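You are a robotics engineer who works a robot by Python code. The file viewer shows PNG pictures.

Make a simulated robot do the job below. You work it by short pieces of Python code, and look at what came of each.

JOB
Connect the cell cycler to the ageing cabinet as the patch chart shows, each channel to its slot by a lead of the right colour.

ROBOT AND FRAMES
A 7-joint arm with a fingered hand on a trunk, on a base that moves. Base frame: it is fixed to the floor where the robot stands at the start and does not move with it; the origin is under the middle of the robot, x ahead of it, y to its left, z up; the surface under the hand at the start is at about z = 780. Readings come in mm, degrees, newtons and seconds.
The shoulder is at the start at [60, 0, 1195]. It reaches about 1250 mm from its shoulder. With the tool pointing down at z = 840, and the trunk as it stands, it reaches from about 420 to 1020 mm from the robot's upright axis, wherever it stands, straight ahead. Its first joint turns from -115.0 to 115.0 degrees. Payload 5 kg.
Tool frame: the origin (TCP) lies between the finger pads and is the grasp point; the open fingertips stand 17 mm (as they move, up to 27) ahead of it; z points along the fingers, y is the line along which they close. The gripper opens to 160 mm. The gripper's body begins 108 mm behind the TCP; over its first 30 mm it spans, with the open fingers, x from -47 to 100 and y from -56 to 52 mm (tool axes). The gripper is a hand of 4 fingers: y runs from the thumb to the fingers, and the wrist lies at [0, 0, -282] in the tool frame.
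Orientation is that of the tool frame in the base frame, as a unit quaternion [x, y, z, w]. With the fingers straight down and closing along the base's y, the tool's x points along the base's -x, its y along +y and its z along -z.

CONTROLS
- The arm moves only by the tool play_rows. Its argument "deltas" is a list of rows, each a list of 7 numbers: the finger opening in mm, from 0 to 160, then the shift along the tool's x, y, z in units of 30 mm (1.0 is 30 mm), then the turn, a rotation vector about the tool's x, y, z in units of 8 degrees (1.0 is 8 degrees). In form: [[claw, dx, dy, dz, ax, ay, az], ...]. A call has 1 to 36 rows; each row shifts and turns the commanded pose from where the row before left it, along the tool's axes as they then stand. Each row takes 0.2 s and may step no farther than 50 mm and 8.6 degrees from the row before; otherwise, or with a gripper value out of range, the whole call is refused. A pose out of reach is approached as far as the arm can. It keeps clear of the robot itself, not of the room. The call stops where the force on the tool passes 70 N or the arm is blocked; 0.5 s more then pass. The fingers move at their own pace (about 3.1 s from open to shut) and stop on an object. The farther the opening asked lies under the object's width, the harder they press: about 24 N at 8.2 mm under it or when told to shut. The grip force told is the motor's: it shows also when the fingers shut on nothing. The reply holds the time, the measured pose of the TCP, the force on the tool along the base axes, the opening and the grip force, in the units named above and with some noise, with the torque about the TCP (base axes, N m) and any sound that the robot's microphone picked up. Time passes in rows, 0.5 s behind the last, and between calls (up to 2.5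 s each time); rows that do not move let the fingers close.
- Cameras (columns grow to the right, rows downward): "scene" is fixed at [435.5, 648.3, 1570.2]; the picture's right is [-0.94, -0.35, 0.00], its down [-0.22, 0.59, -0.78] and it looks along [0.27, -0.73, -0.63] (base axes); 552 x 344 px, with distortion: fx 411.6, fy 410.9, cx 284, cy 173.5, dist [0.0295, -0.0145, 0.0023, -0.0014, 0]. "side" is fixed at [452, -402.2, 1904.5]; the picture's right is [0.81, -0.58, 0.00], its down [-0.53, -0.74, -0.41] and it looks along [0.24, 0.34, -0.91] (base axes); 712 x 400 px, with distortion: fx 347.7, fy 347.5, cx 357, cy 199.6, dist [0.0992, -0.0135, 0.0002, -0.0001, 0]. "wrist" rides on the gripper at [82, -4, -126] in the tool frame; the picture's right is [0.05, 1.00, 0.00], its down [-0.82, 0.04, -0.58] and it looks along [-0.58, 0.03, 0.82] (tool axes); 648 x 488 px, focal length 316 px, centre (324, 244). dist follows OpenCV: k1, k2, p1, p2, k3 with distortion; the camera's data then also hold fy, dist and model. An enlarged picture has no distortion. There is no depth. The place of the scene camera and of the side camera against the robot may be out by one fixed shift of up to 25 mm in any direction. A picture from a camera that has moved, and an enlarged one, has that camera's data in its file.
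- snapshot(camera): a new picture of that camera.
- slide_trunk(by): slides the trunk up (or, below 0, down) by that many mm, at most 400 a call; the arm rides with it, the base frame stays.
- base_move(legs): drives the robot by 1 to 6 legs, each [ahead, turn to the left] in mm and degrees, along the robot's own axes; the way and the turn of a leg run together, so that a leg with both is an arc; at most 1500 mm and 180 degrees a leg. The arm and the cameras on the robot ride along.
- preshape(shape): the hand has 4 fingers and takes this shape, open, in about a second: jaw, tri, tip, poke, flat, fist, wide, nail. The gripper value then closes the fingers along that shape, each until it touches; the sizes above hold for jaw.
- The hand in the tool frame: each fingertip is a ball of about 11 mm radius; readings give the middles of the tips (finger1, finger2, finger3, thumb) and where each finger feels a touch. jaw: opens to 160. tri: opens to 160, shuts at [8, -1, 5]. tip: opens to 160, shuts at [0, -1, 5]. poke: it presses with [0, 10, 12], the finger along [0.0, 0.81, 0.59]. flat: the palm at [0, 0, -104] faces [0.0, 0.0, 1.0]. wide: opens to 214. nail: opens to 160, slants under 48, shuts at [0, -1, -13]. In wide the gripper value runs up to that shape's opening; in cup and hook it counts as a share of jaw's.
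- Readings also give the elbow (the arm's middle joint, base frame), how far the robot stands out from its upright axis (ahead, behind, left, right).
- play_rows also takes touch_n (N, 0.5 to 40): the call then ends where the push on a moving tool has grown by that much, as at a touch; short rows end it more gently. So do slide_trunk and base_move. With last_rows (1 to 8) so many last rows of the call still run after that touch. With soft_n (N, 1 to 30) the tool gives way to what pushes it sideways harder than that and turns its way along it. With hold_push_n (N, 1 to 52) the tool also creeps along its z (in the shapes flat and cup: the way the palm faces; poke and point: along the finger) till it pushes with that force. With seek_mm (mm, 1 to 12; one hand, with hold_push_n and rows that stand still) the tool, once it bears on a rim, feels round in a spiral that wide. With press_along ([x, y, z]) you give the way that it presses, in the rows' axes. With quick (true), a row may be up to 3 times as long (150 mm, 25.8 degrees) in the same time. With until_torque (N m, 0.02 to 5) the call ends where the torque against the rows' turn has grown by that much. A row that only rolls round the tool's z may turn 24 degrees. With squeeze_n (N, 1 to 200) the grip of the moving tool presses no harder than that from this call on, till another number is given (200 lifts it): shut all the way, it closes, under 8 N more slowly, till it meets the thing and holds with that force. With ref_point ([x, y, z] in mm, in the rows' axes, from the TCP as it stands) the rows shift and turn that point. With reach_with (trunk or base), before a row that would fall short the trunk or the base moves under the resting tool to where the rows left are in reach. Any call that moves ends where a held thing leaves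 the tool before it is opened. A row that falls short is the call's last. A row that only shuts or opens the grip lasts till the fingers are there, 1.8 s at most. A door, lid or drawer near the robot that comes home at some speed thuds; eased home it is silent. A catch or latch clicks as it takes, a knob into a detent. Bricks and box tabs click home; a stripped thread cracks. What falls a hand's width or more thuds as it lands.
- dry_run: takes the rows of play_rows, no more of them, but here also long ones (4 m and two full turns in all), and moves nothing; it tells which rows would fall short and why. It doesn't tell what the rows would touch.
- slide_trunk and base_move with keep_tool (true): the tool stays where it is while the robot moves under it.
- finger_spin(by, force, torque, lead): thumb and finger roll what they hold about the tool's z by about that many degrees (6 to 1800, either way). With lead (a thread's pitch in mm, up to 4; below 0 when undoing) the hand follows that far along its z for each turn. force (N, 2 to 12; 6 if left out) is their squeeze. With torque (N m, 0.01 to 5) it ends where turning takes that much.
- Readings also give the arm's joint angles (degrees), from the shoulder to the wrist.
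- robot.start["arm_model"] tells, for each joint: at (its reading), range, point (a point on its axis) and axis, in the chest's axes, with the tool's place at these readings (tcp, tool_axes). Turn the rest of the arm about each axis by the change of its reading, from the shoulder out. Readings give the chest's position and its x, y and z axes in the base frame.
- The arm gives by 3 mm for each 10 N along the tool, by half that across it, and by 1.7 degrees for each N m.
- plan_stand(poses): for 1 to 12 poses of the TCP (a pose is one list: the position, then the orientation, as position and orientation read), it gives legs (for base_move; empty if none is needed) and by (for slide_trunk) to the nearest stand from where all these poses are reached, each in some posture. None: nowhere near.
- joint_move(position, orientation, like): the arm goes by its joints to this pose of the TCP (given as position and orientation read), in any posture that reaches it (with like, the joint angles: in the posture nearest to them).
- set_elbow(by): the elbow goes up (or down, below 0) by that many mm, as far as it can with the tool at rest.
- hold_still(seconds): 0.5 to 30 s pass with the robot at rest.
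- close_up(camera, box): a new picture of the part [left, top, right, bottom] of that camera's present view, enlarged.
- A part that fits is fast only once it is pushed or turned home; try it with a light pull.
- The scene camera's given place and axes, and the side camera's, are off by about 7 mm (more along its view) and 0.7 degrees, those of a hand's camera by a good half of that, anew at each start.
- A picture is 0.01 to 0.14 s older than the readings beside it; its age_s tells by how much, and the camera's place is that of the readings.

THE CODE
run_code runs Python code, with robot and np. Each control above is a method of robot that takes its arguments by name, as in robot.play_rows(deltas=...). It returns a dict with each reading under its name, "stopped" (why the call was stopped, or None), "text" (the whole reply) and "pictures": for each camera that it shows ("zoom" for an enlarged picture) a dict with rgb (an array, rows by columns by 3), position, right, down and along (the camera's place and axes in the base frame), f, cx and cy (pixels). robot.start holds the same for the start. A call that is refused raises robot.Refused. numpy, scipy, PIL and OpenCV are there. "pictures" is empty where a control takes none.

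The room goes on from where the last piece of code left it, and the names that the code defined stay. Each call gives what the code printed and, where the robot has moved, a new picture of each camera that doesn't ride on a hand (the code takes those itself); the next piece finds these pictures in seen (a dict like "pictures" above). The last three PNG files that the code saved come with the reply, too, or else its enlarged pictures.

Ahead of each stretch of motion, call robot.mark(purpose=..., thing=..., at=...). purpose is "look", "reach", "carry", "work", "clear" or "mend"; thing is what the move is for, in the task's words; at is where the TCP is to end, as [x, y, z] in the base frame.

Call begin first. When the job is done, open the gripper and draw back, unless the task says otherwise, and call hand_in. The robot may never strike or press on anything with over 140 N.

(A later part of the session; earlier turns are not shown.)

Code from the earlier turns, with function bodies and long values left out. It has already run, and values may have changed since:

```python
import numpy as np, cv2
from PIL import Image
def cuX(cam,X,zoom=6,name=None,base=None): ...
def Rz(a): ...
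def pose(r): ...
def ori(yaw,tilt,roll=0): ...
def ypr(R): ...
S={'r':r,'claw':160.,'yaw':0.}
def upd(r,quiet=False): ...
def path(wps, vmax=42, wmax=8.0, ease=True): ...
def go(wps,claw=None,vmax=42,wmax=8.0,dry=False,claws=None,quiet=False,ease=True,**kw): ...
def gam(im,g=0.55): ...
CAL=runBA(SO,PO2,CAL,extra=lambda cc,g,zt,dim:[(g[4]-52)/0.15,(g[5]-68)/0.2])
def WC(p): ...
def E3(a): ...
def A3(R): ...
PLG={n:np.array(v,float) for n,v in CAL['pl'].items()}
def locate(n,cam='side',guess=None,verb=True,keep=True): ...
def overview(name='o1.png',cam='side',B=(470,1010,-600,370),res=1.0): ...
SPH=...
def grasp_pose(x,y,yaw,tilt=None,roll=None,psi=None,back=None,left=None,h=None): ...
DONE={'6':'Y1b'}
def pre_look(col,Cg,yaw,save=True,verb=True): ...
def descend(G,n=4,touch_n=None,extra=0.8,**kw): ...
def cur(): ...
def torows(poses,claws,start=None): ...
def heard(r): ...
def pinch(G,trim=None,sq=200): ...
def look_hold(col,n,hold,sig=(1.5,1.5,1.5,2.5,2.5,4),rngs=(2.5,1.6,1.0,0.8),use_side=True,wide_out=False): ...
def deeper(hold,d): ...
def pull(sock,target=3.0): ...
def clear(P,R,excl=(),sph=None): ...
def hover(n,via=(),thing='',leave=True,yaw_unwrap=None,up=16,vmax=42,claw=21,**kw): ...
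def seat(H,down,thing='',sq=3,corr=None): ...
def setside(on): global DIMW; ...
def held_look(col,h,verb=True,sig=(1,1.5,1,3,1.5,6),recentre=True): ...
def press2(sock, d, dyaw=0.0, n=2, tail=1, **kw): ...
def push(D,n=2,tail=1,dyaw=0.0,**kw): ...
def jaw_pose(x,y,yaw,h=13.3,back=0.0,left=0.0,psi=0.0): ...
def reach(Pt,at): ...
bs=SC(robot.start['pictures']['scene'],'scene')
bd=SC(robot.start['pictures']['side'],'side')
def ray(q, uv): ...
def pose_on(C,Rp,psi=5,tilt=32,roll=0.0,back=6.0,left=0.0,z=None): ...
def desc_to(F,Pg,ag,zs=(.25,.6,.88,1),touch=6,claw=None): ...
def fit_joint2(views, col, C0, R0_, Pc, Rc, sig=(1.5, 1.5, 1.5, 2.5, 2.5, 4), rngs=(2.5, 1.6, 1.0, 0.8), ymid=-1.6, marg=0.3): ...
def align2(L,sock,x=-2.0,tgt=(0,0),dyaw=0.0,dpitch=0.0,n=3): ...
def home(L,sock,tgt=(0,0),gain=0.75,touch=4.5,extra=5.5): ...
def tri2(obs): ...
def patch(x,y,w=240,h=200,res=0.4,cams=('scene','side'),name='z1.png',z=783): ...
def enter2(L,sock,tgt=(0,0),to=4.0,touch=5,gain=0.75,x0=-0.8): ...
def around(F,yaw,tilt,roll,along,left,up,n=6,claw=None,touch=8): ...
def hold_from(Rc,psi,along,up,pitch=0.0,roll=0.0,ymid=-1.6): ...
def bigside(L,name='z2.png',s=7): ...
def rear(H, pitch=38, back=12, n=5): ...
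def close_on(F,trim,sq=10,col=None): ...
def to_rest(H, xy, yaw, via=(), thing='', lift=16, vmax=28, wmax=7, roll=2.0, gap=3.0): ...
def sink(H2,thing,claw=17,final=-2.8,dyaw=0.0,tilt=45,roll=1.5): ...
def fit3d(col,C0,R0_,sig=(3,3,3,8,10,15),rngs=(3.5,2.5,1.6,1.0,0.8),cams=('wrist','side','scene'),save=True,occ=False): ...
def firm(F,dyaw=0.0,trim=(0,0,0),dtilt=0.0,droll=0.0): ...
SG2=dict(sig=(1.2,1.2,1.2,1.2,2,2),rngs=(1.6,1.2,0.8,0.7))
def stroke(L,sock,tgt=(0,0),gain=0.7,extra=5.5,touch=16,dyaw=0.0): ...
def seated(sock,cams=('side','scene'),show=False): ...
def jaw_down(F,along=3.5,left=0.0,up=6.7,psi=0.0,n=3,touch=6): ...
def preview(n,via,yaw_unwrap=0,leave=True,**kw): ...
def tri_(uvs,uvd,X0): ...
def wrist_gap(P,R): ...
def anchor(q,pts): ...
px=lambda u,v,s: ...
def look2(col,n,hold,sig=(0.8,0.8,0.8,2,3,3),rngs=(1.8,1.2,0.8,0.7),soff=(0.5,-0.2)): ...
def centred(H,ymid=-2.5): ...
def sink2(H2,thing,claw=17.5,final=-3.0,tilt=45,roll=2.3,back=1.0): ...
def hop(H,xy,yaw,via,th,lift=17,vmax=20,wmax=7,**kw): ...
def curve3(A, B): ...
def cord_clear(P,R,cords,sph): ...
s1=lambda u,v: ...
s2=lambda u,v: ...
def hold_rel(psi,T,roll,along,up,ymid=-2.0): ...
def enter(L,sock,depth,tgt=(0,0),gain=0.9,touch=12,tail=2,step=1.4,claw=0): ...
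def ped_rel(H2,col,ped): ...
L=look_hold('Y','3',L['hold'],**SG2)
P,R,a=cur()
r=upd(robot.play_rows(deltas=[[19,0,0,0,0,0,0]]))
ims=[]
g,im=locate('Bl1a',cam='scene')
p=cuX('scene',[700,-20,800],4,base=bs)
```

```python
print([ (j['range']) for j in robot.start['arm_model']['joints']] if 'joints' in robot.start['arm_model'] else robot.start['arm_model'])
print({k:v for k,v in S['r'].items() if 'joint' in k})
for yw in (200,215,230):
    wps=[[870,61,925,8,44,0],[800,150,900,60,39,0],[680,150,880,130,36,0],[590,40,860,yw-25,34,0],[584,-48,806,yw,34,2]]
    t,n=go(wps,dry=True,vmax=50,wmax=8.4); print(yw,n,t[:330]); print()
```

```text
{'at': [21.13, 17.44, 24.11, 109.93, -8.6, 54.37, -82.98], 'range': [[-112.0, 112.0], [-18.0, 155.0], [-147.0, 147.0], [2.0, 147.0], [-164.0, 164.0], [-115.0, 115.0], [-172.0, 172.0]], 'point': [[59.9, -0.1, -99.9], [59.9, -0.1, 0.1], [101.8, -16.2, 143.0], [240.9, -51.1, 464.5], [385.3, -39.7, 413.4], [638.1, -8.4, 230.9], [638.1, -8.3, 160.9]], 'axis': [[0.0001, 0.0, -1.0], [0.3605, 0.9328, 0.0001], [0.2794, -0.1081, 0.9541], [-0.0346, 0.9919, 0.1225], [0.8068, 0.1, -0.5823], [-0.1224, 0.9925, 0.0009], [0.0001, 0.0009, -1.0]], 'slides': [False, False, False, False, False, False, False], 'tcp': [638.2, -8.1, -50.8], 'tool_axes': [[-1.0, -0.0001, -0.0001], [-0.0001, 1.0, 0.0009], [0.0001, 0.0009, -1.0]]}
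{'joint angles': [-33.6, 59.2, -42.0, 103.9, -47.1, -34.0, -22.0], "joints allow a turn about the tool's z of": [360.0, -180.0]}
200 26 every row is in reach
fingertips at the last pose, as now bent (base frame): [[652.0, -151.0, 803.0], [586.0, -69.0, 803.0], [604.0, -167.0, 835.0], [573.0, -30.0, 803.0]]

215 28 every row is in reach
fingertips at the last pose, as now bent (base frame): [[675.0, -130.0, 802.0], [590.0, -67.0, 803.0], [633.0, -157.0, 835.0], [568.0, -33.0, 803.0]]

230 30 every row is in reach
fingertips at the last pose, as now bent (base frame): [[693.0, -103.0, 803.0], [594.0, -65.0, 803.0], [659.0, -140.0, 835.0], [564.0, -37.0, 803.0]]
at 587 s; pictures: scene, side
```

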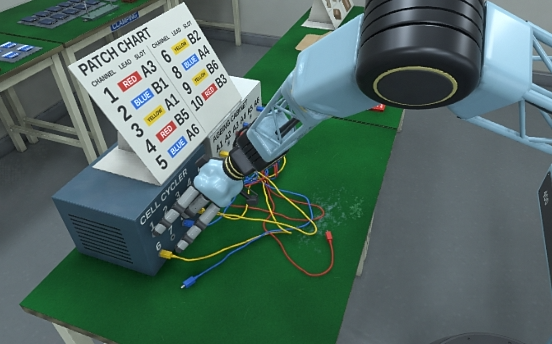

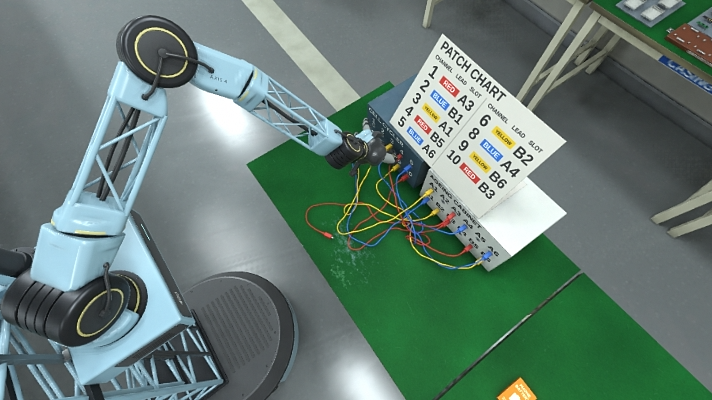

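```python
CO={'Y3l':np.array([(615,-60,784),(620,-42,785),(645,-31,803),(690,-17,826),(732,2,843),(778,22,860),(835,47,878),(891,61,891)],float),
'Y3r':np.array([(615,-60,784),(620,-76,786),(649,-92,792),(695,-110,806),(738,-128,822),(780,-148,840)],float),
'Y1arch':np.array([(700,-25,784),(672,-22,793),(688,-8,812),(705,-18,826),(738,-52,826),(770,-100,820),(800,-150,825)],float),
'Y1':np.array([(745,5,784),(790,57,785),(818,105,797),(850,138,809),(875,158,825),(891,165,836)],float)}
kw=dict(psi=4,tilt=39,left=1.2,back=7.2)
Pg,ag=grasp_pose(*PLG['Bl1a'],**kw); print(Pg,ag,clear(Pg,ori(*ag),['Bl1a']),cord_clear(Pg,ori(*ag),CO,SPH))
via=[[845,105,935,22,42,0],[825,172,895,60,39,-0.5]]
P,R,a=cur(); f=Rz(ag[0])[:,0]; Ph=Pg+[0,0,16]-2*f
wps=[[*(P+[-30,0,28]),*a]]+via+[[*(Ph+[0,0,22]-10*f),*ag],[*Ph,*ag]]
for p_,R_ in path(wps): print(p_.round(0),ypr(R_).round(0),clear(p_,R_,['Bl1a'])[0],min(cord_clear(p_,R_,CO,SPH),key=lambda x:x[1]))
print()
for w in ([*(Pg+[0,0,26]),*ag],[790,225,828,86,39,1],[680,205,828,122,39,1],[590,120,834,166,38,1],[562,20,845,202,37,2],[574,-32,846,224,37,2],[583,-46,822,233,37,2],[583,-46,807,235,42,2.5]):
    p_,R_=np.array(w[:3]),ori(*w[3:]); print(np.round(w),cord_clear(p_,R_,CO,SPH))
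p=cuX('scene',[850,160,800],6,base=bs); Image.fromarray(cv2.resize(gam(p['rgb'],.8),None,fx=1.6,fy=1.6,interpolation=cv2.INTER_CUBIC)).save('z1.png')
```

```text
[833.72 184.33 799.71] [68.68 39.   -0.7 ] [(7.6, '6', 1), (17.0, '6', 1), (24.9, 'cycler', 2)] [('Y3l', 10.4, 14), ('Y3r', 162.0, 14), ('Y1arch', 83.7, 14), ('Y1', -13.7, 1)]
[895.  62. 904.] [ 9. 44.  0.] (2.7, '3', 0) ('Y3l', 11.0, 3)
[871.  63. 924.] [ 9. 44.  0.] (21.7, '3', 0) ('Y3l', 21.7, 0)
[853.  88. 933.] [16. 43.  0.] (33.7, '3', 0) ('Y3l', 30.8, 0)
[843. 109. 935.] [24. 42. -0.] (45.1, '3', 0) ('Y3l', 43.5, 0)
[837. 127. 932.] [31. 41. -0.] (55.7, '3', 0) ('Y3l', 53.3, 1)
[832. 142. 926.] [39. 40. -0.] (58.6, '3', 1) ('Y3l', 57.2, 1)
[829. 156. 918.] [46. 40. -0.] (56.0, 'cycler', 2) ('Y3l', 61.0, 2)
[826. 167. 908.] [54. 39. -0.] (49.1, 'cycler', 2) ('Y3l', 56.1, 2)
[825. 172. 890.] [61. 39. -1.] (41.2, 'cycler', 2) ('Y3l', 47.2, 2)
[828. 173. 853.] [68. 39. -1.] (31.3, '3', 2) ('Y3l', 12.9, 14)
[831. 176. 827.] [69. 39. -1.] (18.3, '6', 1) ('Y3l', -5.2, 14)
[833. 182. 816.] [69. 39. -1.] (9.7, '6', 1) ('Y1', -7.3, 1)

[834. 184. 826.  69.  39.  -1.] [('Y3l', 0.9, 14), ('Y3r', 167.1, 14), ('Y1arch', 90.4, 14), ('Y1', 0.8, 1)]
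[790 225 828  86  39   1] [('Y3l', 30.2, 14), ('Y3r', 197.3, 14), ('Y1arch', 113.3, 14), ('Y1', 31.3, 2)]
[680 205 828 122  39   1] [('Y3l', 44.5, 14), ('Y3r', 159.4, 10), ('Y1arch', 103.5, 14), ('Y1', 67.9, 14)]
[590 120 834 166  38   1] [('Y3l', 46.8, 8), ('Y3r', 55.3, 8), ('Y1arch', 66.1, 12), ('Y1', 92.3, 14)]
[562  20 845 202  37   2] [('Y3l', 46.6, 10), ('Y3r', 38.9, 6), ('Y1arch', 59.7, 12), ('Y1', 116.7, 14)]
[574 -32 846 224  37   2] [('Y3l', 48.3, 12), ('Y3r', 26.5, 8), ('Y1arch', 50.7, 10), ('Y1', 112.0, 12)]
[583 -46 822 233  37   2] [('Y3l', 24.9, 3), ('Y3r', 7.7, 6), ('Y1arch', 26.5, 12), ('Y1', 87.7, 12)]
[583. -46. 807. 235.  42.   2.] [('Y3l', 8.9, 12), ('Y3r', 7.4, 6), ('Y1arch', 9.8, 12), ('Y1', 70.5, 12)]
at 587 s; pictures: z1.png
```

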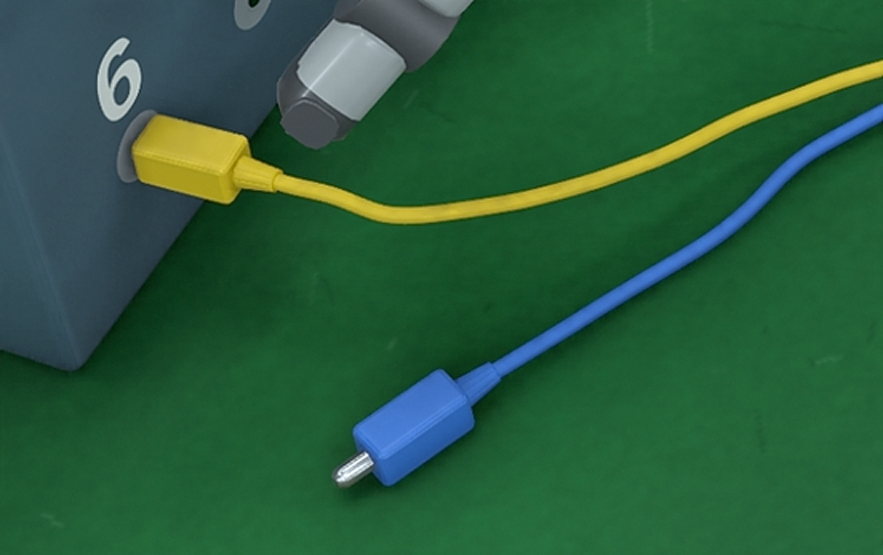

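```python
kw=dict(psi=1,tilt=39,left=1.0,back=7.2)
via=[[845,110,935,22,42,0],[828,182,895,56,39,-0.5]]
G=hover('Bl1a',via,'blue lead, free plug (other end in B1)',claw=20,**kw)
p=cuX('scene',[830,130,820],4.5,base=bs); Image.fromarray(cv2.resize(gam(p['rgb'],.8),None,fx=1.6,fy=1.6,interpolation=cv2.INTER_CUBIC)).save('z2.png')
print(S['r']['joint angles'],S['r']['fingertips'],S['r'].get('touch'))
```

```text
rows 11 least clearance (11.5, '6', 1) at grasp [(9.4, '6', 1), (18.5, '6', 1), (28.0, 'cycler', 2)]
t 589.8 P [830.3 178.9 814.3] ypr [65.59 38.89 -0.48] F [-0.4, -0.2, -0.2] M [0.01, -0.02, -0.01] w 20.8 g 0.0 stop None
pinch vs plug centre (along, left, up) [-12.19   3.38  23.28] ball height 29.6 psi 1.1 tilt, roll [38.97 -0.49] n 41 C [840.68 192.75 787.21]
[-27.0, 65.3, -36.2, 94.7, -79.0, -60.3, -44.8] [[29.9, 125.0, -15.0], [-0.5, 19.8, 6.0], [-29.6, 122.4, -12.4], [-0.5, -22.6, 4.1]] None
at 590 s; pictures: scene, side, z1.png, z2.png
```

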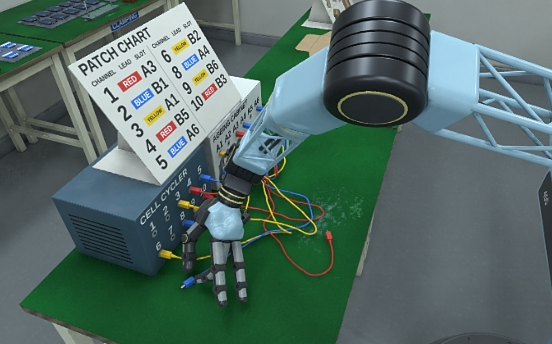

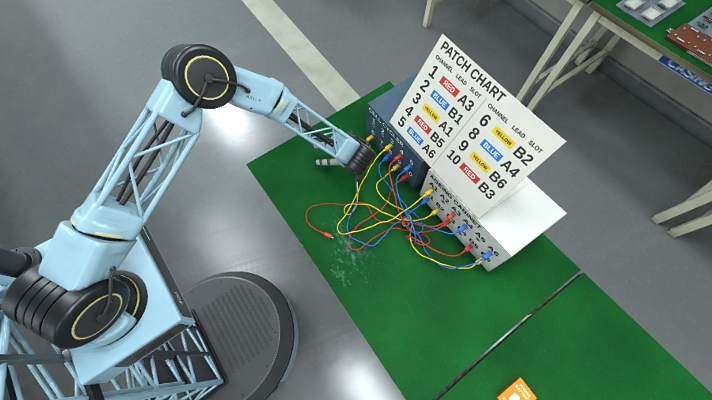

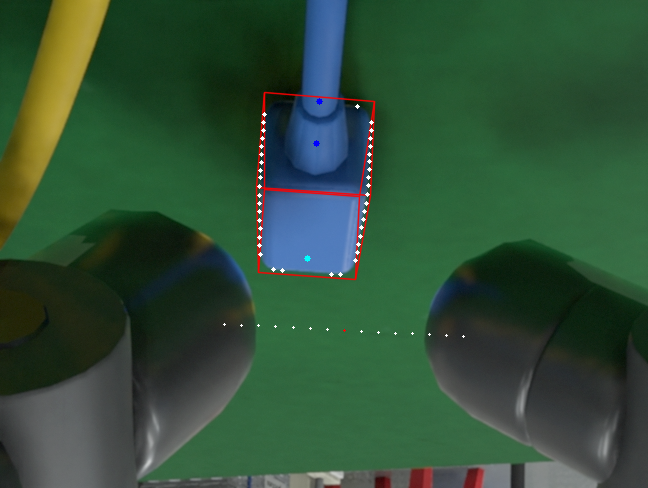

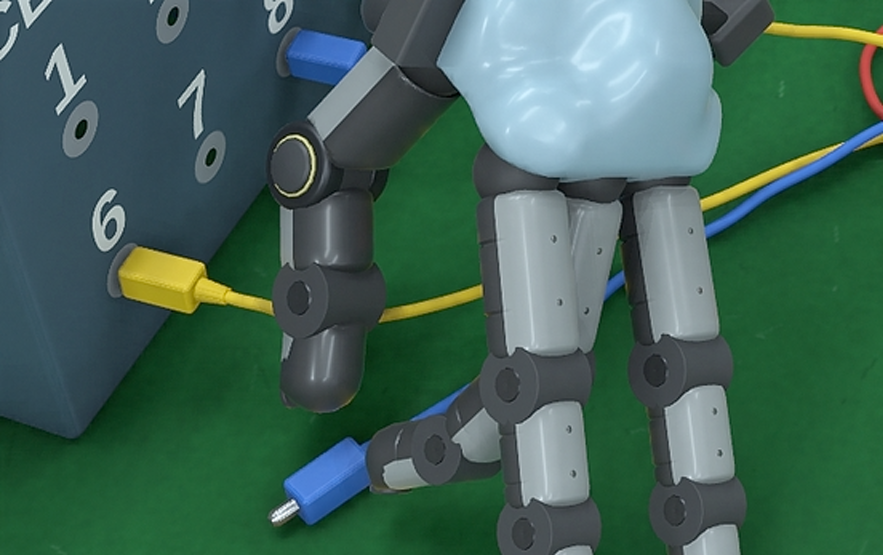

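```python
G=descend(G,n=4,extra=1.2,left=0.8,back=7.3); print(S['r']['fingertips'])
p=cuX('scene',[850,160,810],6,base=bs); Image.fromarray(cv2.resize(gam(p['rgb'],.8),None,fx=1.4,fy=1.4,interpolation=cv2.INTER_CUBIC)).save('z2.png')
```

```text
t 591.1 P [835.8 183.  801.4] ypr [65.6  38.95 -0.65] F [-0.9, -0.3, 0.8] M [-0.01, -0.03, -0.03] w 19.6 g 0.1 stop None
shift [  4.42   3.36 -16.12] touch None
pinch vs plug centre (along, left, up) [-6.62  0.37 11.04] ball height 17.4 psi 1.0 tilt, roll [38.89 -0.52] n 39 C [841.13 191.85 785.75]
[[29.9, 125.0, -15.0], [-0.5, 19.8, 6.0], [-29.6, 122.4, -12.4], [0.1, -23.3, 3.7]]
at 591 s; pictures: scene, side, z1.png, z2.png
```

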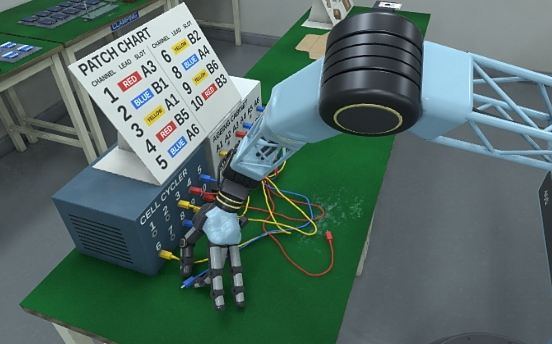

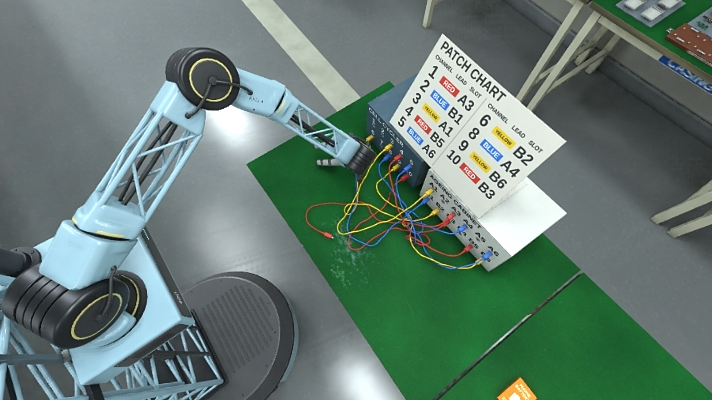

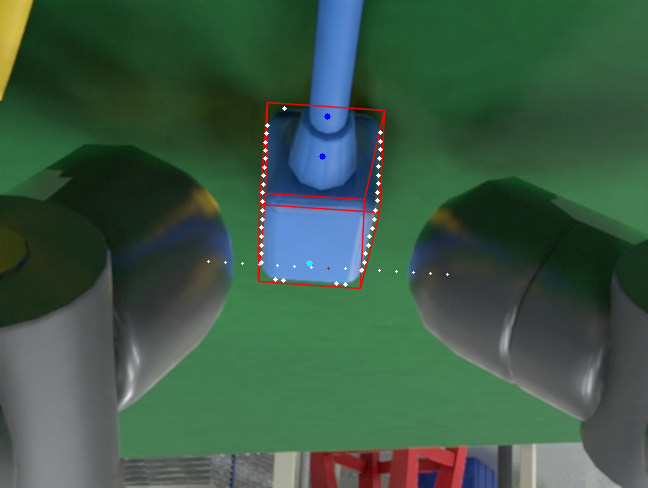

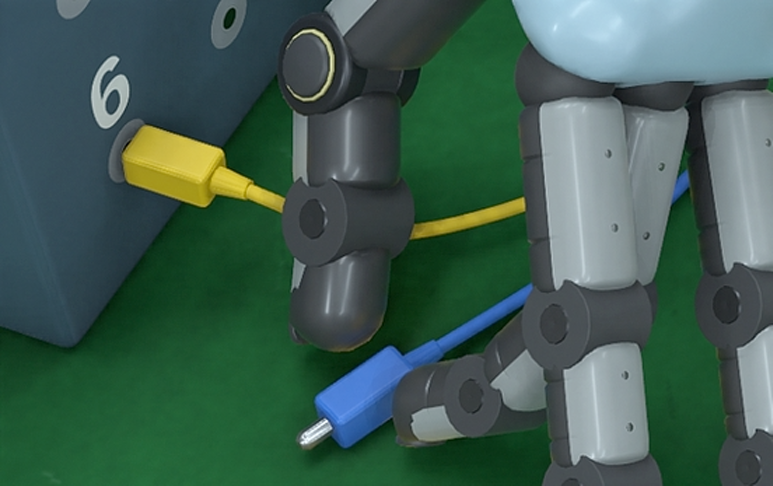

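```python
im=seated('6',show=False); Image.fromarray(cv2.resize(im,None,fx=2,fy=2,interpolation=cv2.INTER_CUBIC)).save('z1.png')
```

```text
6 face-socket [-1.35 -0.08 -0.61] ypr [ 3.22 -4.46  5.84] edges [56, 57]
at 591 s; pictures: z1.png
```

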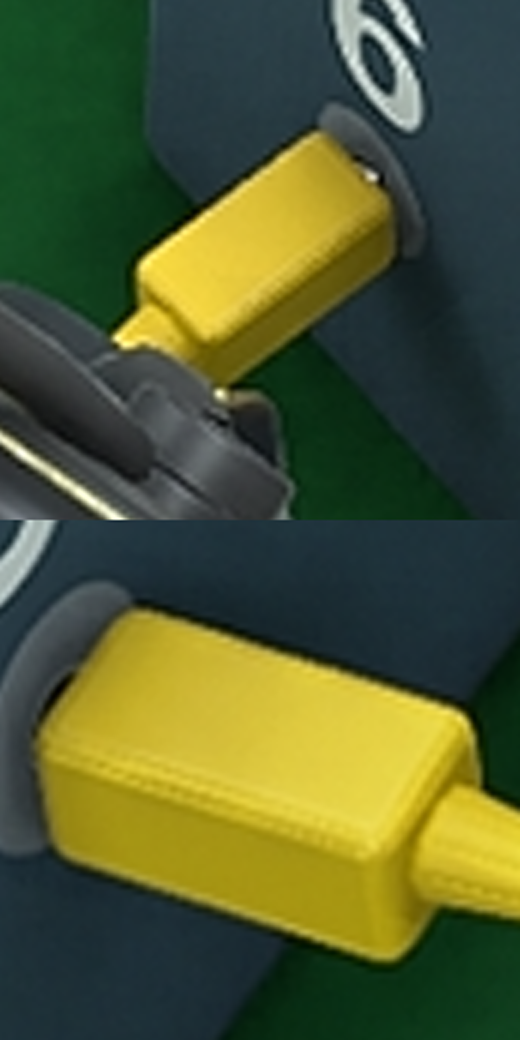

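```python
Pc,Rc=G['Pc'],G['Rc']; D=G['Rp']@np.array([-0.5,0.5,-3.3])
r=upd(robot.play_rows(deltas=torows([(Pc+D*0.6,Rc),(Pc+D,Rc)],[S['claw']]*2,(Pc,Rc)),touch_n=8)); print(r['fingertips'],r.get('touch'))
k_=G['kw']; G=pre_look('B',G['C'],A3(G['Rp'])[0]); G['kw']=k_
```

```text
t 591.8 P [836.1 184.3 799.4] ypr [65.64 38.96 -0.83] F [0.3, -1.0, 4.6] M [-0.06, -0.11, -0.03] w 19.6 g 0.0 stop None
[[29.9, 125.0, -15.0], [-0.5, 19.8, 6.0], [-29.6, 122.4, -12.4], [0.1, -23.3, 3.7]] [None, None, None, [7.4, -25.5, 19.2]]
pinch vs plug centre (along, left, up) [-6.37  0.15  8.11] ball height 14.5 psi 1.0 tilt, roll [39.   -0.75] n 39 C [841.52 192.88 785.63]
at 592 s; pictures: scene, side, z1.png
```

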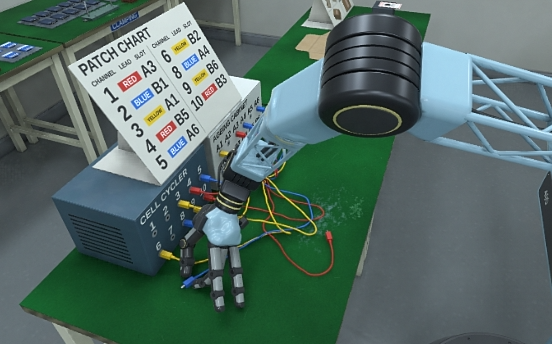

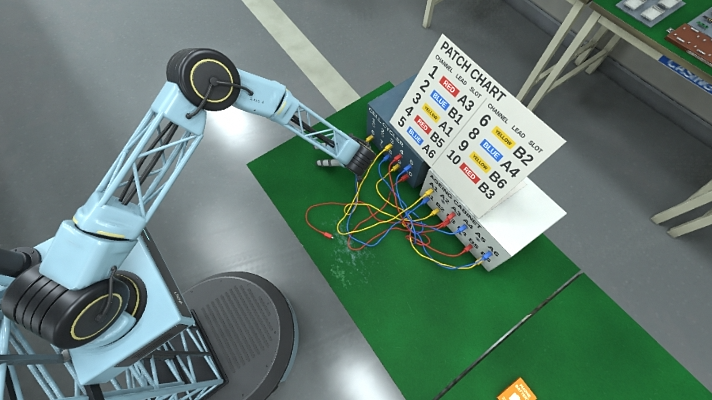

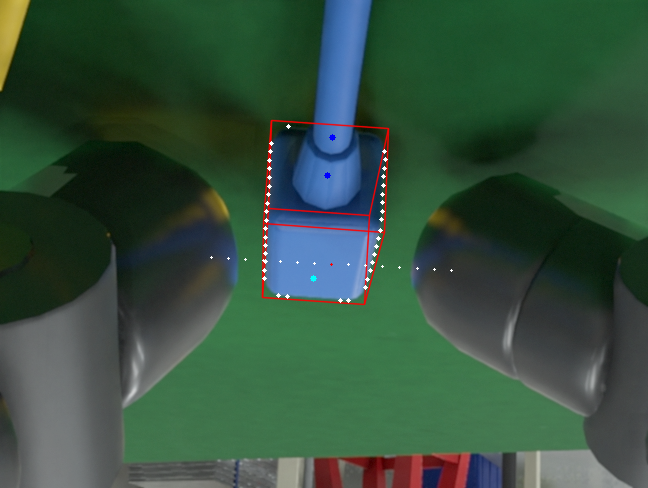

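```python
H=pinch(G,(-0.6,0.8,0.55),sq=10)
```

```text
t 593.5 P [833.8 184.7 799.1] ypr [65.68 38.91 -0.24] F [-0.9, -1.0, 5.7] M [0.04, 0.32, 0.01] w 7.2 g 10.0 stop None
[[30.0, 119.8, -11.2], [-0.6, 12.9, 6.0], [-29.9, 111.7, -4.5], [0.3, -16.8, 4.7]] [[35.4, 119.8, -4.3], [0.8, 4.5, 6.8], None, [2.9, -9.6, 9.6]]
held: pinch vs plug [-7.15  0.98  8.75] plug ypr [62.88 -0.41  3.27] psi 2.9 edge offsets thumb/finger 2.80 1.98 n 14
at 593 s; pictures: scene, side, z1.png
```

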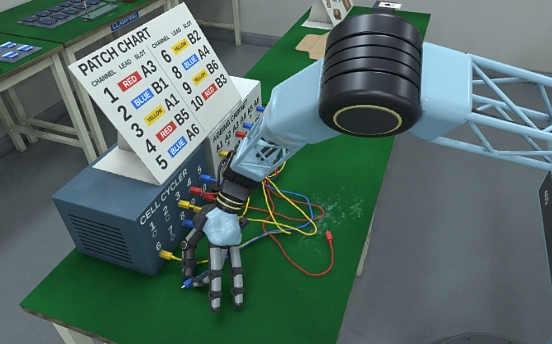

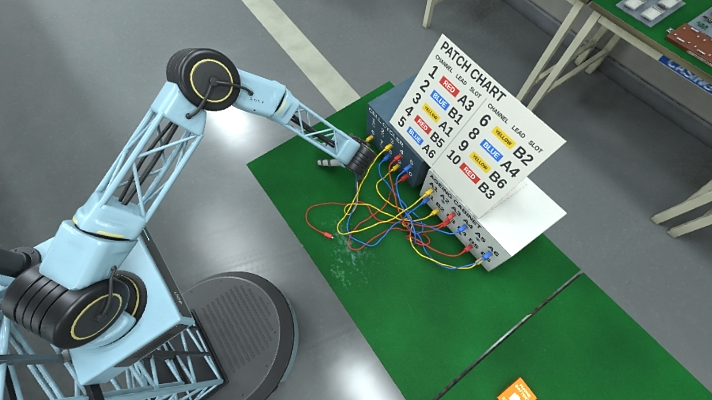

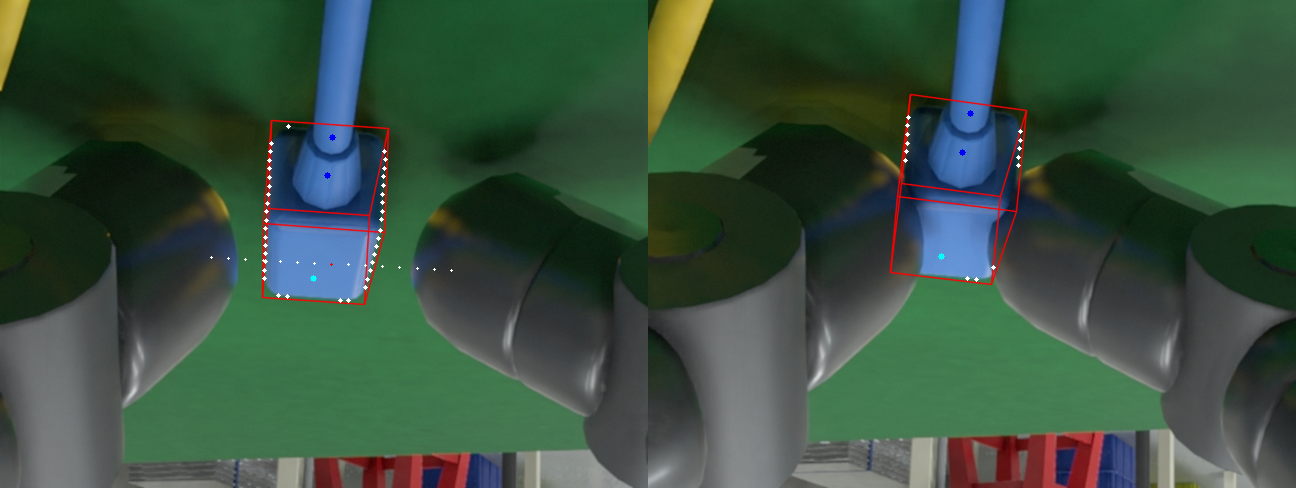

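```python
P,R,a=cur(); Hc=centred(H,ymid=-2.1)
robot.mark(purpose='carry',thing='blue lead plug for channel 2',at=[583.0,-46.0,814.0])
r=go([[*(P+[-1,2,14]),*a],[815,207,820,73,39,0.5],[780,222,820,89,39,1]],vmax=20,wmax=6); print(r['fingertips'],r.get('touch'))
H1=held_look('B',Hc['hold'],recentre=False,sig=(0.7,0.7,0.9,2,2,3)); Image.fromarray(np.hstack([H['raw'],H1['raw']])).save('z1.png')
im=seated('6'); overview('z2.png',cam='scene');
```

```text
t 595.4 P [780.5 220.  819.8] ypr [88.84 38.91  1.35] F [-0.4, -0.3, -0.2] M [0.01, 0.01, 0.01] w 7.4 g 4.1 stop None
[[29.4, 101.8, 0.9], [0.2, 13.8, 6.4], [-30.0, 101.4, 1.1], [0.3, -16.8, 4.7]] [None, [1.4, 6.1, 7.4], None, [2.4, -7.5, 7.2]]
held: pinch vs plug [-7.29  0.48  8.85] plug ypr [86.72 -0.55  3.39] psi 2.2 edge offsets thumb/finger 2.75 2.25 n 15
6 face-socket [-1.96 -0.07 -0.4 ] ypr [-0.61  0.   -2.18] edges [0, 57]
at 595 s; pictures: scene, side, z1.png, z2.png
```

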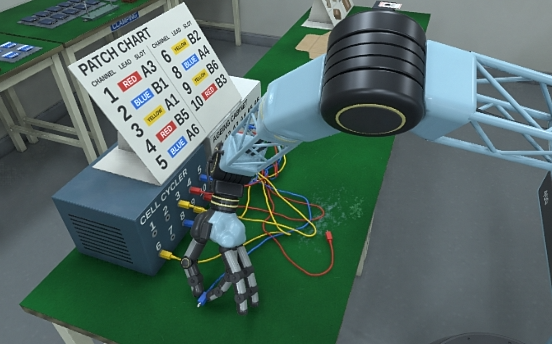

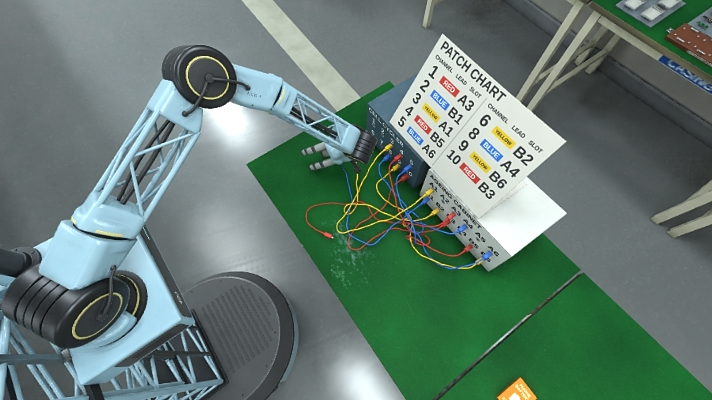

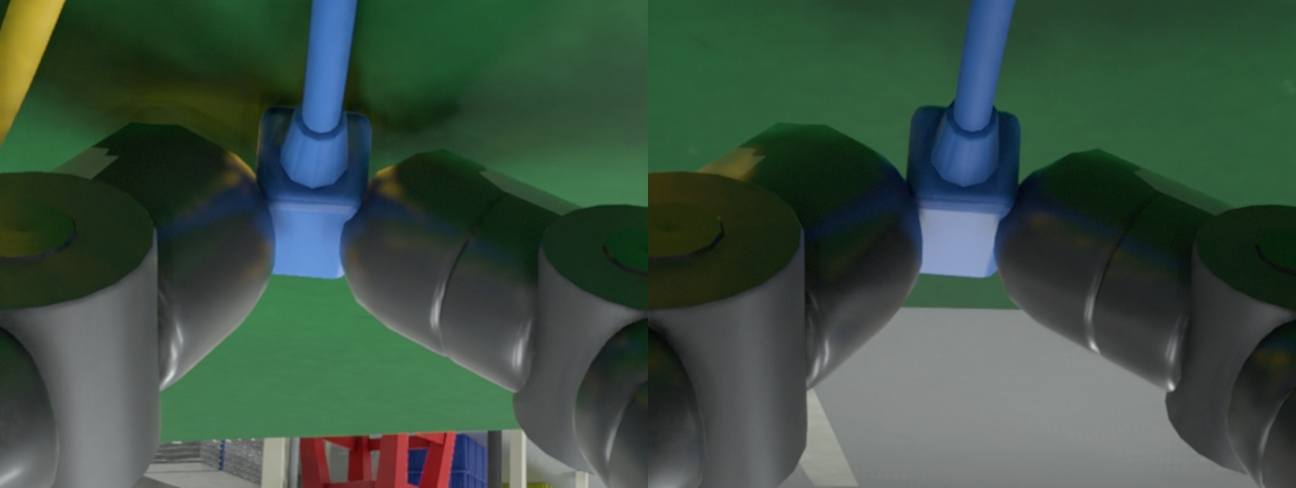

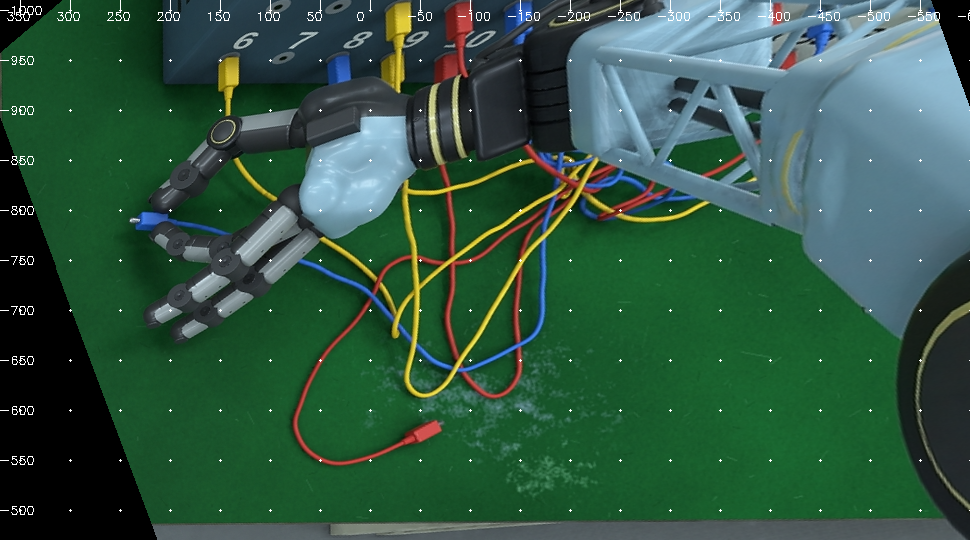

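```python
SPE=SPH.copy(); SPE[6]=[30,102,1,12]; SPE[7]=[-30,102,1,12]; SPE[8]=[37,103,8,2]; SPE[9]=[-37,103,8,2]; SPE[10]=[30,98,-26,14]; SPE[11]=[-30,98,-26,14]; SPE[12]=[30,82,-62,16]; SPE[13]=[-30,82,-62,16]
hold=H1['hold']; Rt=E3([230,0,0])@hold[1].T; at=ypr(Rt); at[0]%=360; at[2]=2.0; Rt=ori(*at)
xy=np.array([577.8,-51.3])-1.0*Rz(230)[:2,0]
c=hold[0]+hold[1][:,0]*(-5.5); Pt=np.array([xy[0],xy[1],CAL['zt']+18.3+3.0])-Rt@c; print(Pt,at)
wps=[[690,206,822,122,39,1],[612,128,836,168,39,1.5],[598,48,852,204,39,2],[599,-16,850,229,39,2],[*(Pt+[2,3,10]),*at],[*Pt,*at]]
print(go(wps,dry=True,vmax=24,wmax=6))
for p_,R_ in path(wps,24,6)[8:]: print(p_.round(0),ypr(R_).round(0),min(cord_clear(p_,R_,CO,SPE),key=lambda x:x[1]))
```

```text
[582.2  -47.28 815.27] [232.18  38.32   2.  ]
('every row is in reach\nfingertips at the last pose, as now bent (base frame): [[678.0, -92.0, 799.0], [591.0, -58.0, 810.0], [647.0, -128.0, 836.0], [567.0, -38.0, 810.0]]', 28)
[658. 188. 825.] [137.  39.   1.] ('Y3l', 48.8, 14)
[647. 178. 827.] [143.  39.   1.] ('Y3l', 51.3, 14)
[636. 167. 829.] [149.  39.   1.] ('Y3l', 53.6, 14)
[627. 155. 831.] [154.  39.   1.] ('Y3l', 56.3, 14)
[619. 143. 833.] [160.  39.   1.] ('Y3l', 59.2, 14)
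[613. 132. 835.] [166.  39.   1.] ('Y3l', 52.1, 10)
[610. 120. 838.] [172.  39.   2.] ('Y3l', 42.4, 6)
[606. 108. 841.] [178.  39.   2.] ('Y3l', 31.6, 6)
[603.  95. 844.] [-176.   39.    2.] ('Y3l', 22.5, 6)
[601.  82. 847.] [-170.   39.    2.] ('Y3l', 15.7, 6)
[599.  68. 850.] [-165.   39.    2.] ('Y3l', 12.0, 6)
[598.  54. 852.] [-159.   39.    2.] ('Y3l', 11.2, 6)
[598.  41. 852.] [-153.   39.    2.] ('Y3l', 12.8, 6)
[598.  28. 852.] [-147.   39.    2.] ('Y3l', 15.8, 6)
[599.  15. 852.] [-141.   39.    2.] ('Y3l', 19.6, 10)
[599.  -0. 851.] [-135.   39.    2.] ('Y1arch', 21.3, 10)
[598. -21. 849.] [-130.   39.    2.] ('Y1arch', 24.3, 10)
[589. -38. 835.] [-128.   38.    2.] ('Y3r', 13.4, 6)
[584. -45. 823.] [-128.   38.    2.] ('Y3r', 0.2, 6)
[582. -47. 815.] [-128.   38.    2.] ('Y3r', -4.0, 6)
at 595 s; pictures: scene, side
```

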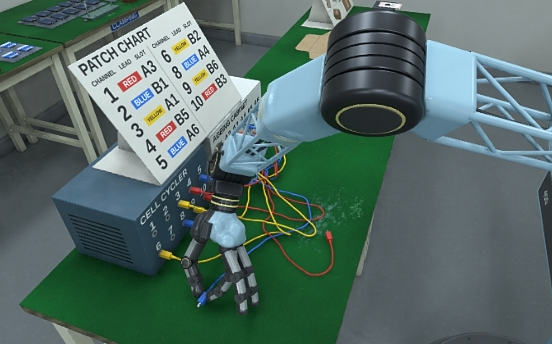

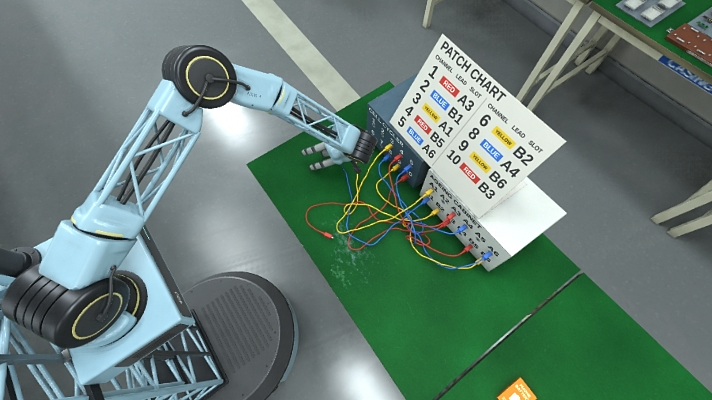

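```python
Rt=E3([235,0,0])@hold[1].T; at=ypr(Rt); at[0]%=360; at[2]=2.0; Rt=ori(*at)
xy=np.array([577.8,-51.3])-1.0*Rz(235)[:2,0]
Pt=np.array([xy[0],xy[1],CAL['zt']+18.3+3.0])-Rt@c; print(Pt,at)
wps=[[690,206,821,122,39,1],[606,135,827,164,39,1.5],[580,58,840,201,39,2],[591,-12,841,232,39,2],[*(Pt+[2,4,9]),*at],[*Pt,*at]]
t,n=go(wps,dry=True,vmax=24,wmax=6); print(t[:30],n)
cl=[min(cord_clear(p_,R_,CO,SPE),key=lambda x:x[1]) for p_,R_ in path(wps,24,6)]; print(cl[12:])
if t.startswith('every row') and min(x[1] for x in cl[:-2])>5:
    robot.mark(purpose='carry',thing='blue lead plug for channel 2',at=[float(x) for x in Pt])
    r=go(wps,vmax=24,wmax=6); print(r['fingertips'],r.get('touch'),r['joint angles'])
    H2=held_look('B',hold,recentre=False,sig=(0.7,0.7,0.9,2,2,3)); H2['pt']=H2['C']+H2['Rp'][:,0]*(-5.5); H2['xy']=xy; H2['hold0']=H2['hold']; print('error',H2['pt'][:2]-xy)
    e=ped_rel(H2,'R',PLG['R1b']); overview('z2.png',cam='scene')
```

```text
[581.83 -46.91 815.27] [237.18  38.32   2.  ]
every row is in reach
fingerti 28
[('Y3l', 61.4, 10), ('Y3l', 51.6, 10), ('Y3l', 43.1, 10), ('Y3l', 34.3, 6), ('Y3l', 25.3, 6), ('Y3l', 17.5, 6), ('Y3l', 11.2, 6), ('Y3l', 6.9, 6), ('Y3l', 4.8, 6), ('Y3l', 5.4, 6), ('Y3l', 8.4, 6), ('Y3l', 9.4, 10), ('Y3l', 15.1, 10), ('Y3l', 21.5, 12), ('Y3r', 9.6, 6), ('Y3r', 5.4, 6)]
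at 595 s; pictures: scene, side
```

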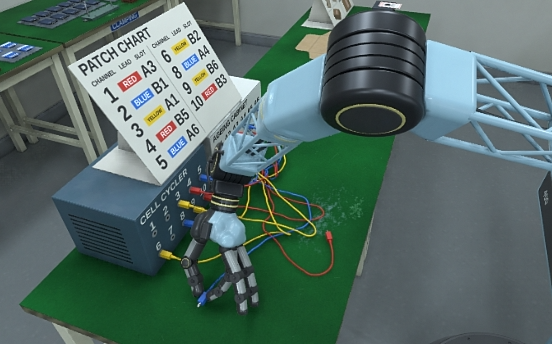

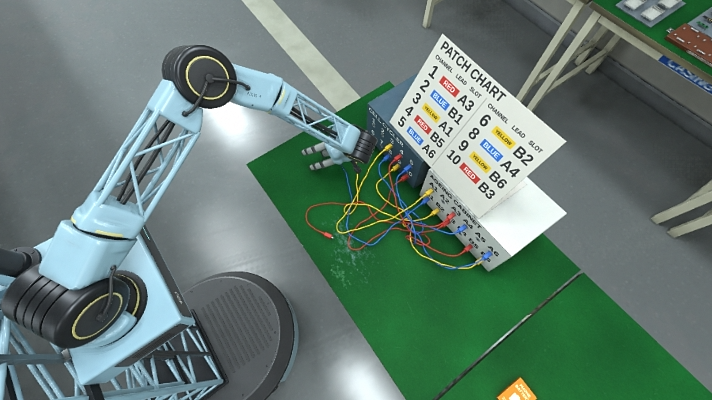

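```python
wps[2][2]=845; wps[3][2]=846; wps[1][2]=829
t,n=go(wps,dry=True,vmax=24,wmax=6); print(t[:30],n)
if t.startswith('every row'):
    robot.mark(purpose='carry',thing='blue lead plug for channel 2',at=[float(x) for x in Pt])
    r=go(wps,vmax=24,wmax=6); print(r['fingertips'],r.get('touch'),r['joint angles'])
    H2=held_look('B',hold,recentre=False,sig=(0.7,0.7,0.9,2,2,3)); H2['pt']=H2['C']+H2['Rp'][:,0]*(-5.5); H2['xy']=xy; H2['hold0']=H2['hold']; print('error',H2['pt'][:2]-xy)
    e=ped_rel(H2,'R',PLG['R1b']); overview('z2.png',cam='scene')
```

```text
every row is in reach
fingerti 28
t 601.5 P [583.6 -45.3 812.5] ypr [-122.8    38.27    2.5 ] F [0.7, 0.7, 2.1] M [-0.02, 0.02, -0.02] w 6.5 g 4.6 stop None
[[30.6, 94.7, 3.7], [0.2, 13.8, 6.4], [-29.6, 94.9, 4.7], [0.3, -16.8, 4.7]] [None, [1.5, 6.3, 7.7], None, [2.2, -7.4, 8.4]] [-46.4, 68.5, -48.1, 107.3, -157.4, -47.0, -154.5]
held: pinch vs plug [-7.11  0.15  9.37] plug ypr [-125.2    -0.07    2.03] psi 2.3 edge offsets thumb/finger 2.96 3.06 n 17
error [0.17 0.69]
pedestal [578.15 -49.49 786.51] [-62.75   0.08  -0.08] 38 pedestal - pinch (along,left,up) [ -0.03  -0.5  -12.59]
at 602 s; pictures: scene, side, z1.png, z2.png
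```

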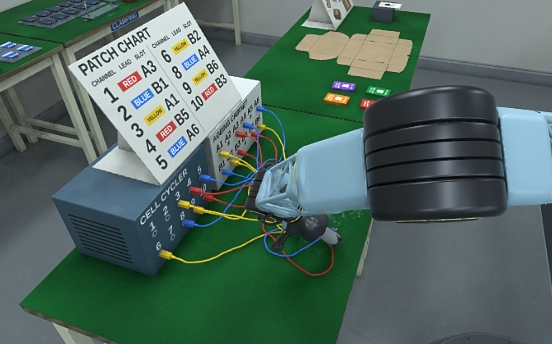

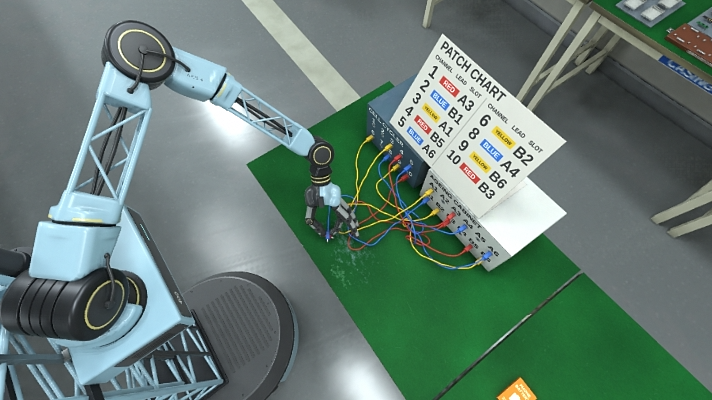

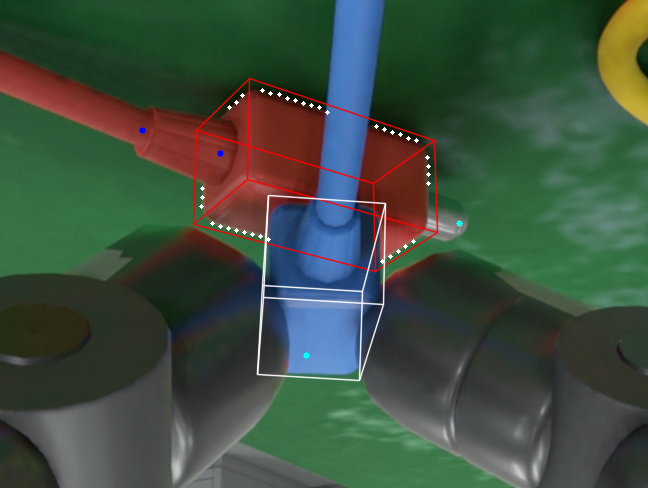

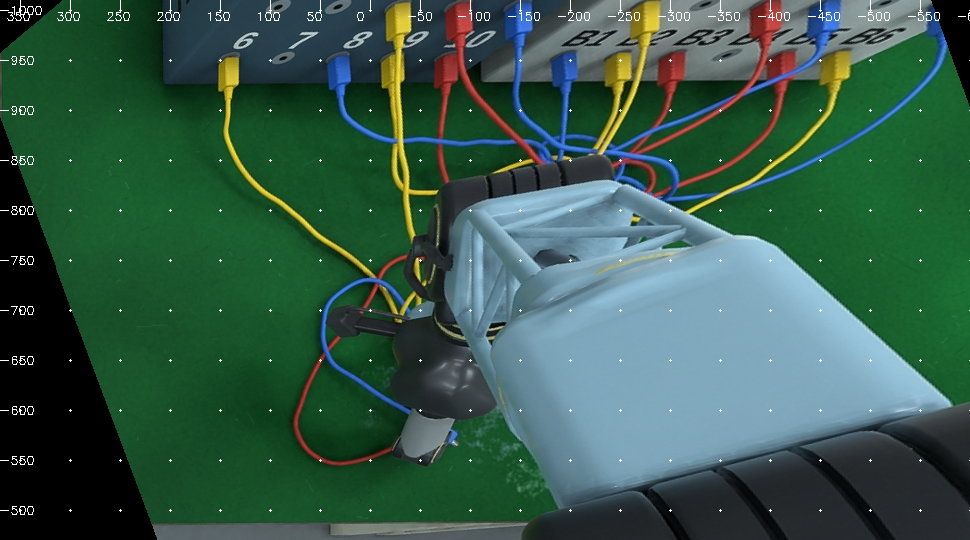

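```python
Pc,Rc=pose(S['r']); h=H2['hold0']; pt=Pc+Rc@(h[0]+h[1][:,0]*(-5.5)); pin=Pc+Rc@[0,-1.2,5]; a=ypr(Rc); a[0]%=360
tg=pin+[0,0,-5.6]; an=np.array([a[0]+1.0,42.5,3.2]); ps=[]
for kz,k in ((0.05,0.0),(0.5,0.55),(1,1)):
    R=ori(*(a+(an-a)*k)); ps.append((pin+(tg-pin)*kz+Rc@[0,-0.5,0]*k-R@[0,-1.2,5],R))
rows=torows(ps,[18.5]*3,(Pc,Rc)); t=robot.dry_run(deltas=rows)['text']; print(t[:60])
if t.startswith('every'):
    robot.mark(purpose='work',thing='blue lead plug for channel 2',at=[float(x) for x in ps[-1][0]])
    r=upd(robot.play_rows(deltas=rows)); S['claw']=18.5; print(r['fingertips'],r.get('touch'),r['joint angles'])
    C=Pc+Rc@h[0]
    F=fit3d('B',C,E3([A3(Rc@h[1])[0],0,0]),sig=(2,2,1.5,8,4,5),occ=False,cams=('wrist','side'))
    pin=F['Pc']+F['Rc']@[0,-1.2,5]; print(F['Rp'].T@(pin-F['C']),ypr(F['Rp'].T@F['Rc']))
```

```text
every row is in reach
fingertips at the last pose, as now be
t 603.5 P [581.3 -46.6 808. ] ypr [-122.01   42.41    2.9 ] F [0.9, 1.0, -0.6] M [-0.02, -0.02, 0.01] w 16.8 g 0.1 stop None
[[30.8, 123.3, -14.2], [-0.7, 20.1, 7.1], [-29.8, 123.4, -12.5], [-0.5, -23.2, 4.3]] None [-48.2, 71.7, -49.0, 105.6, -159.0, -49.2, -152.2]
C [576.31 -55.34 798.49] ypr [-119.05   -1.08   -1.19] edges [8, 53] fit [ 2.15  0.52 -0.68  6.01 -1.08 -1.19]
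[-6.03 -3.32  4.22] [-2.86 41.3   4.17]
at 603 s; pictures: scene, side, z1.png
```

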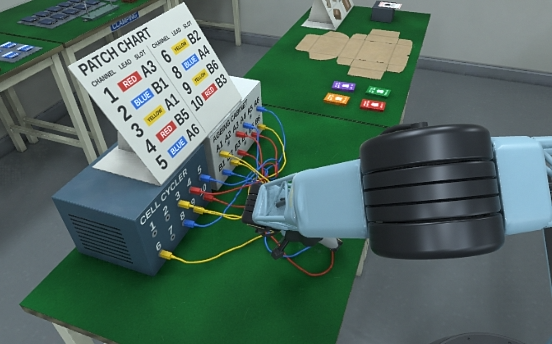

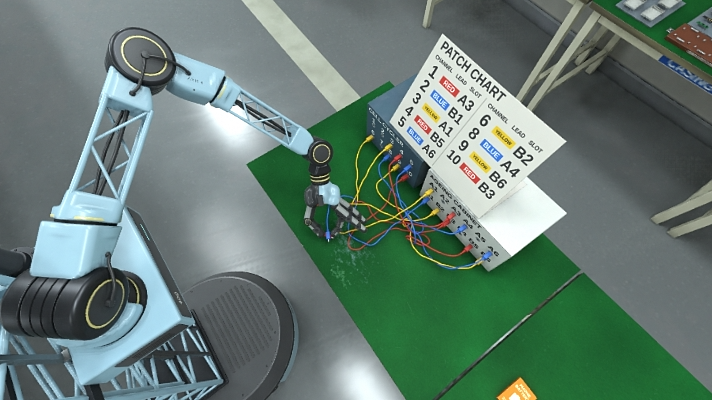

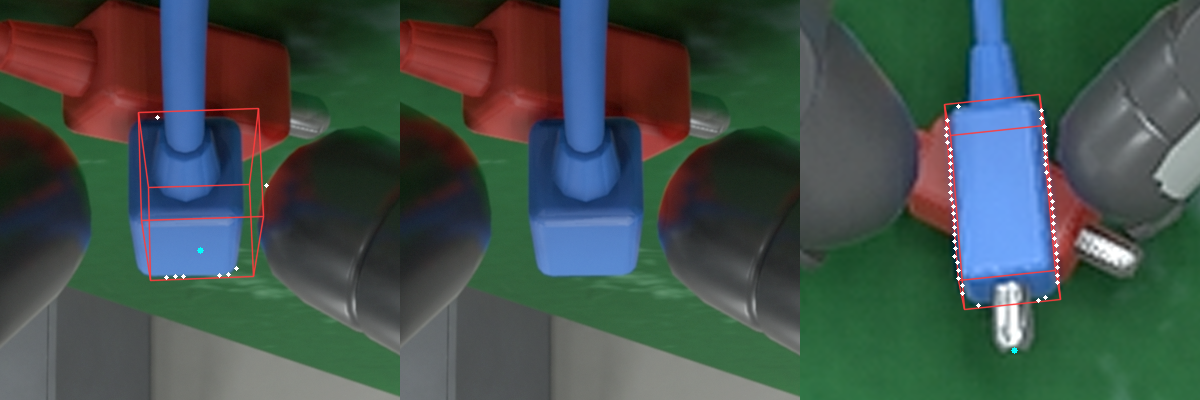

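```python
F=fit3d('B',F['C']+F['Rp']@[0,-1.6,0],F['Rp'],sig=(0.8,2,1.2,3,2,3),occ=False,cams=('wrist',))
pin=F['Pc']+F['Rc']@[0,-1.2,5]; print(F['Rp'].T@(pin-F['C']),ypr(F['Rp'].T@F['Rc']))
p=cuX('side',[660,-50,800],6,base=bd); Image.fromarray(cv2.resize(p['rgb'],None,fx=1.8,fy=1.8,interpolation=cv2.INTER_CUBIC)).save('z2.png')
a=ypr(F['Rc']); ps=[(pin-ori(a[0]+d,a[1],a[2])@[0,-1.2,5],ori(a[0]+d,a[1],a[2])) for d in (5,10)]
print(robot.dry_run(deltas=torows(ps,[18.5]*2,(F['Pc'],F['Rc'])))['text'])
```

```text
C [574.82 -54.4  798.6 ] ypr [-119.24   -1.06   -0.21] edges [38] fit [-0.1  -0.16  0.08 -0.19  0.03  0.97]
[-5.94 -1.51  4.16] [-2.67 41.37  3.2 ]
every row is in reach
fingertips at the last pose, as now bent (base frame): [[708.0, -62.0, 805.0], [598.0, -57.0, 804.0], [688.0, -103.0, 845.0], [558.0, -40.0, 804.0]]
at 603 s; pictures: scene, side, z1.png, z2.png
```

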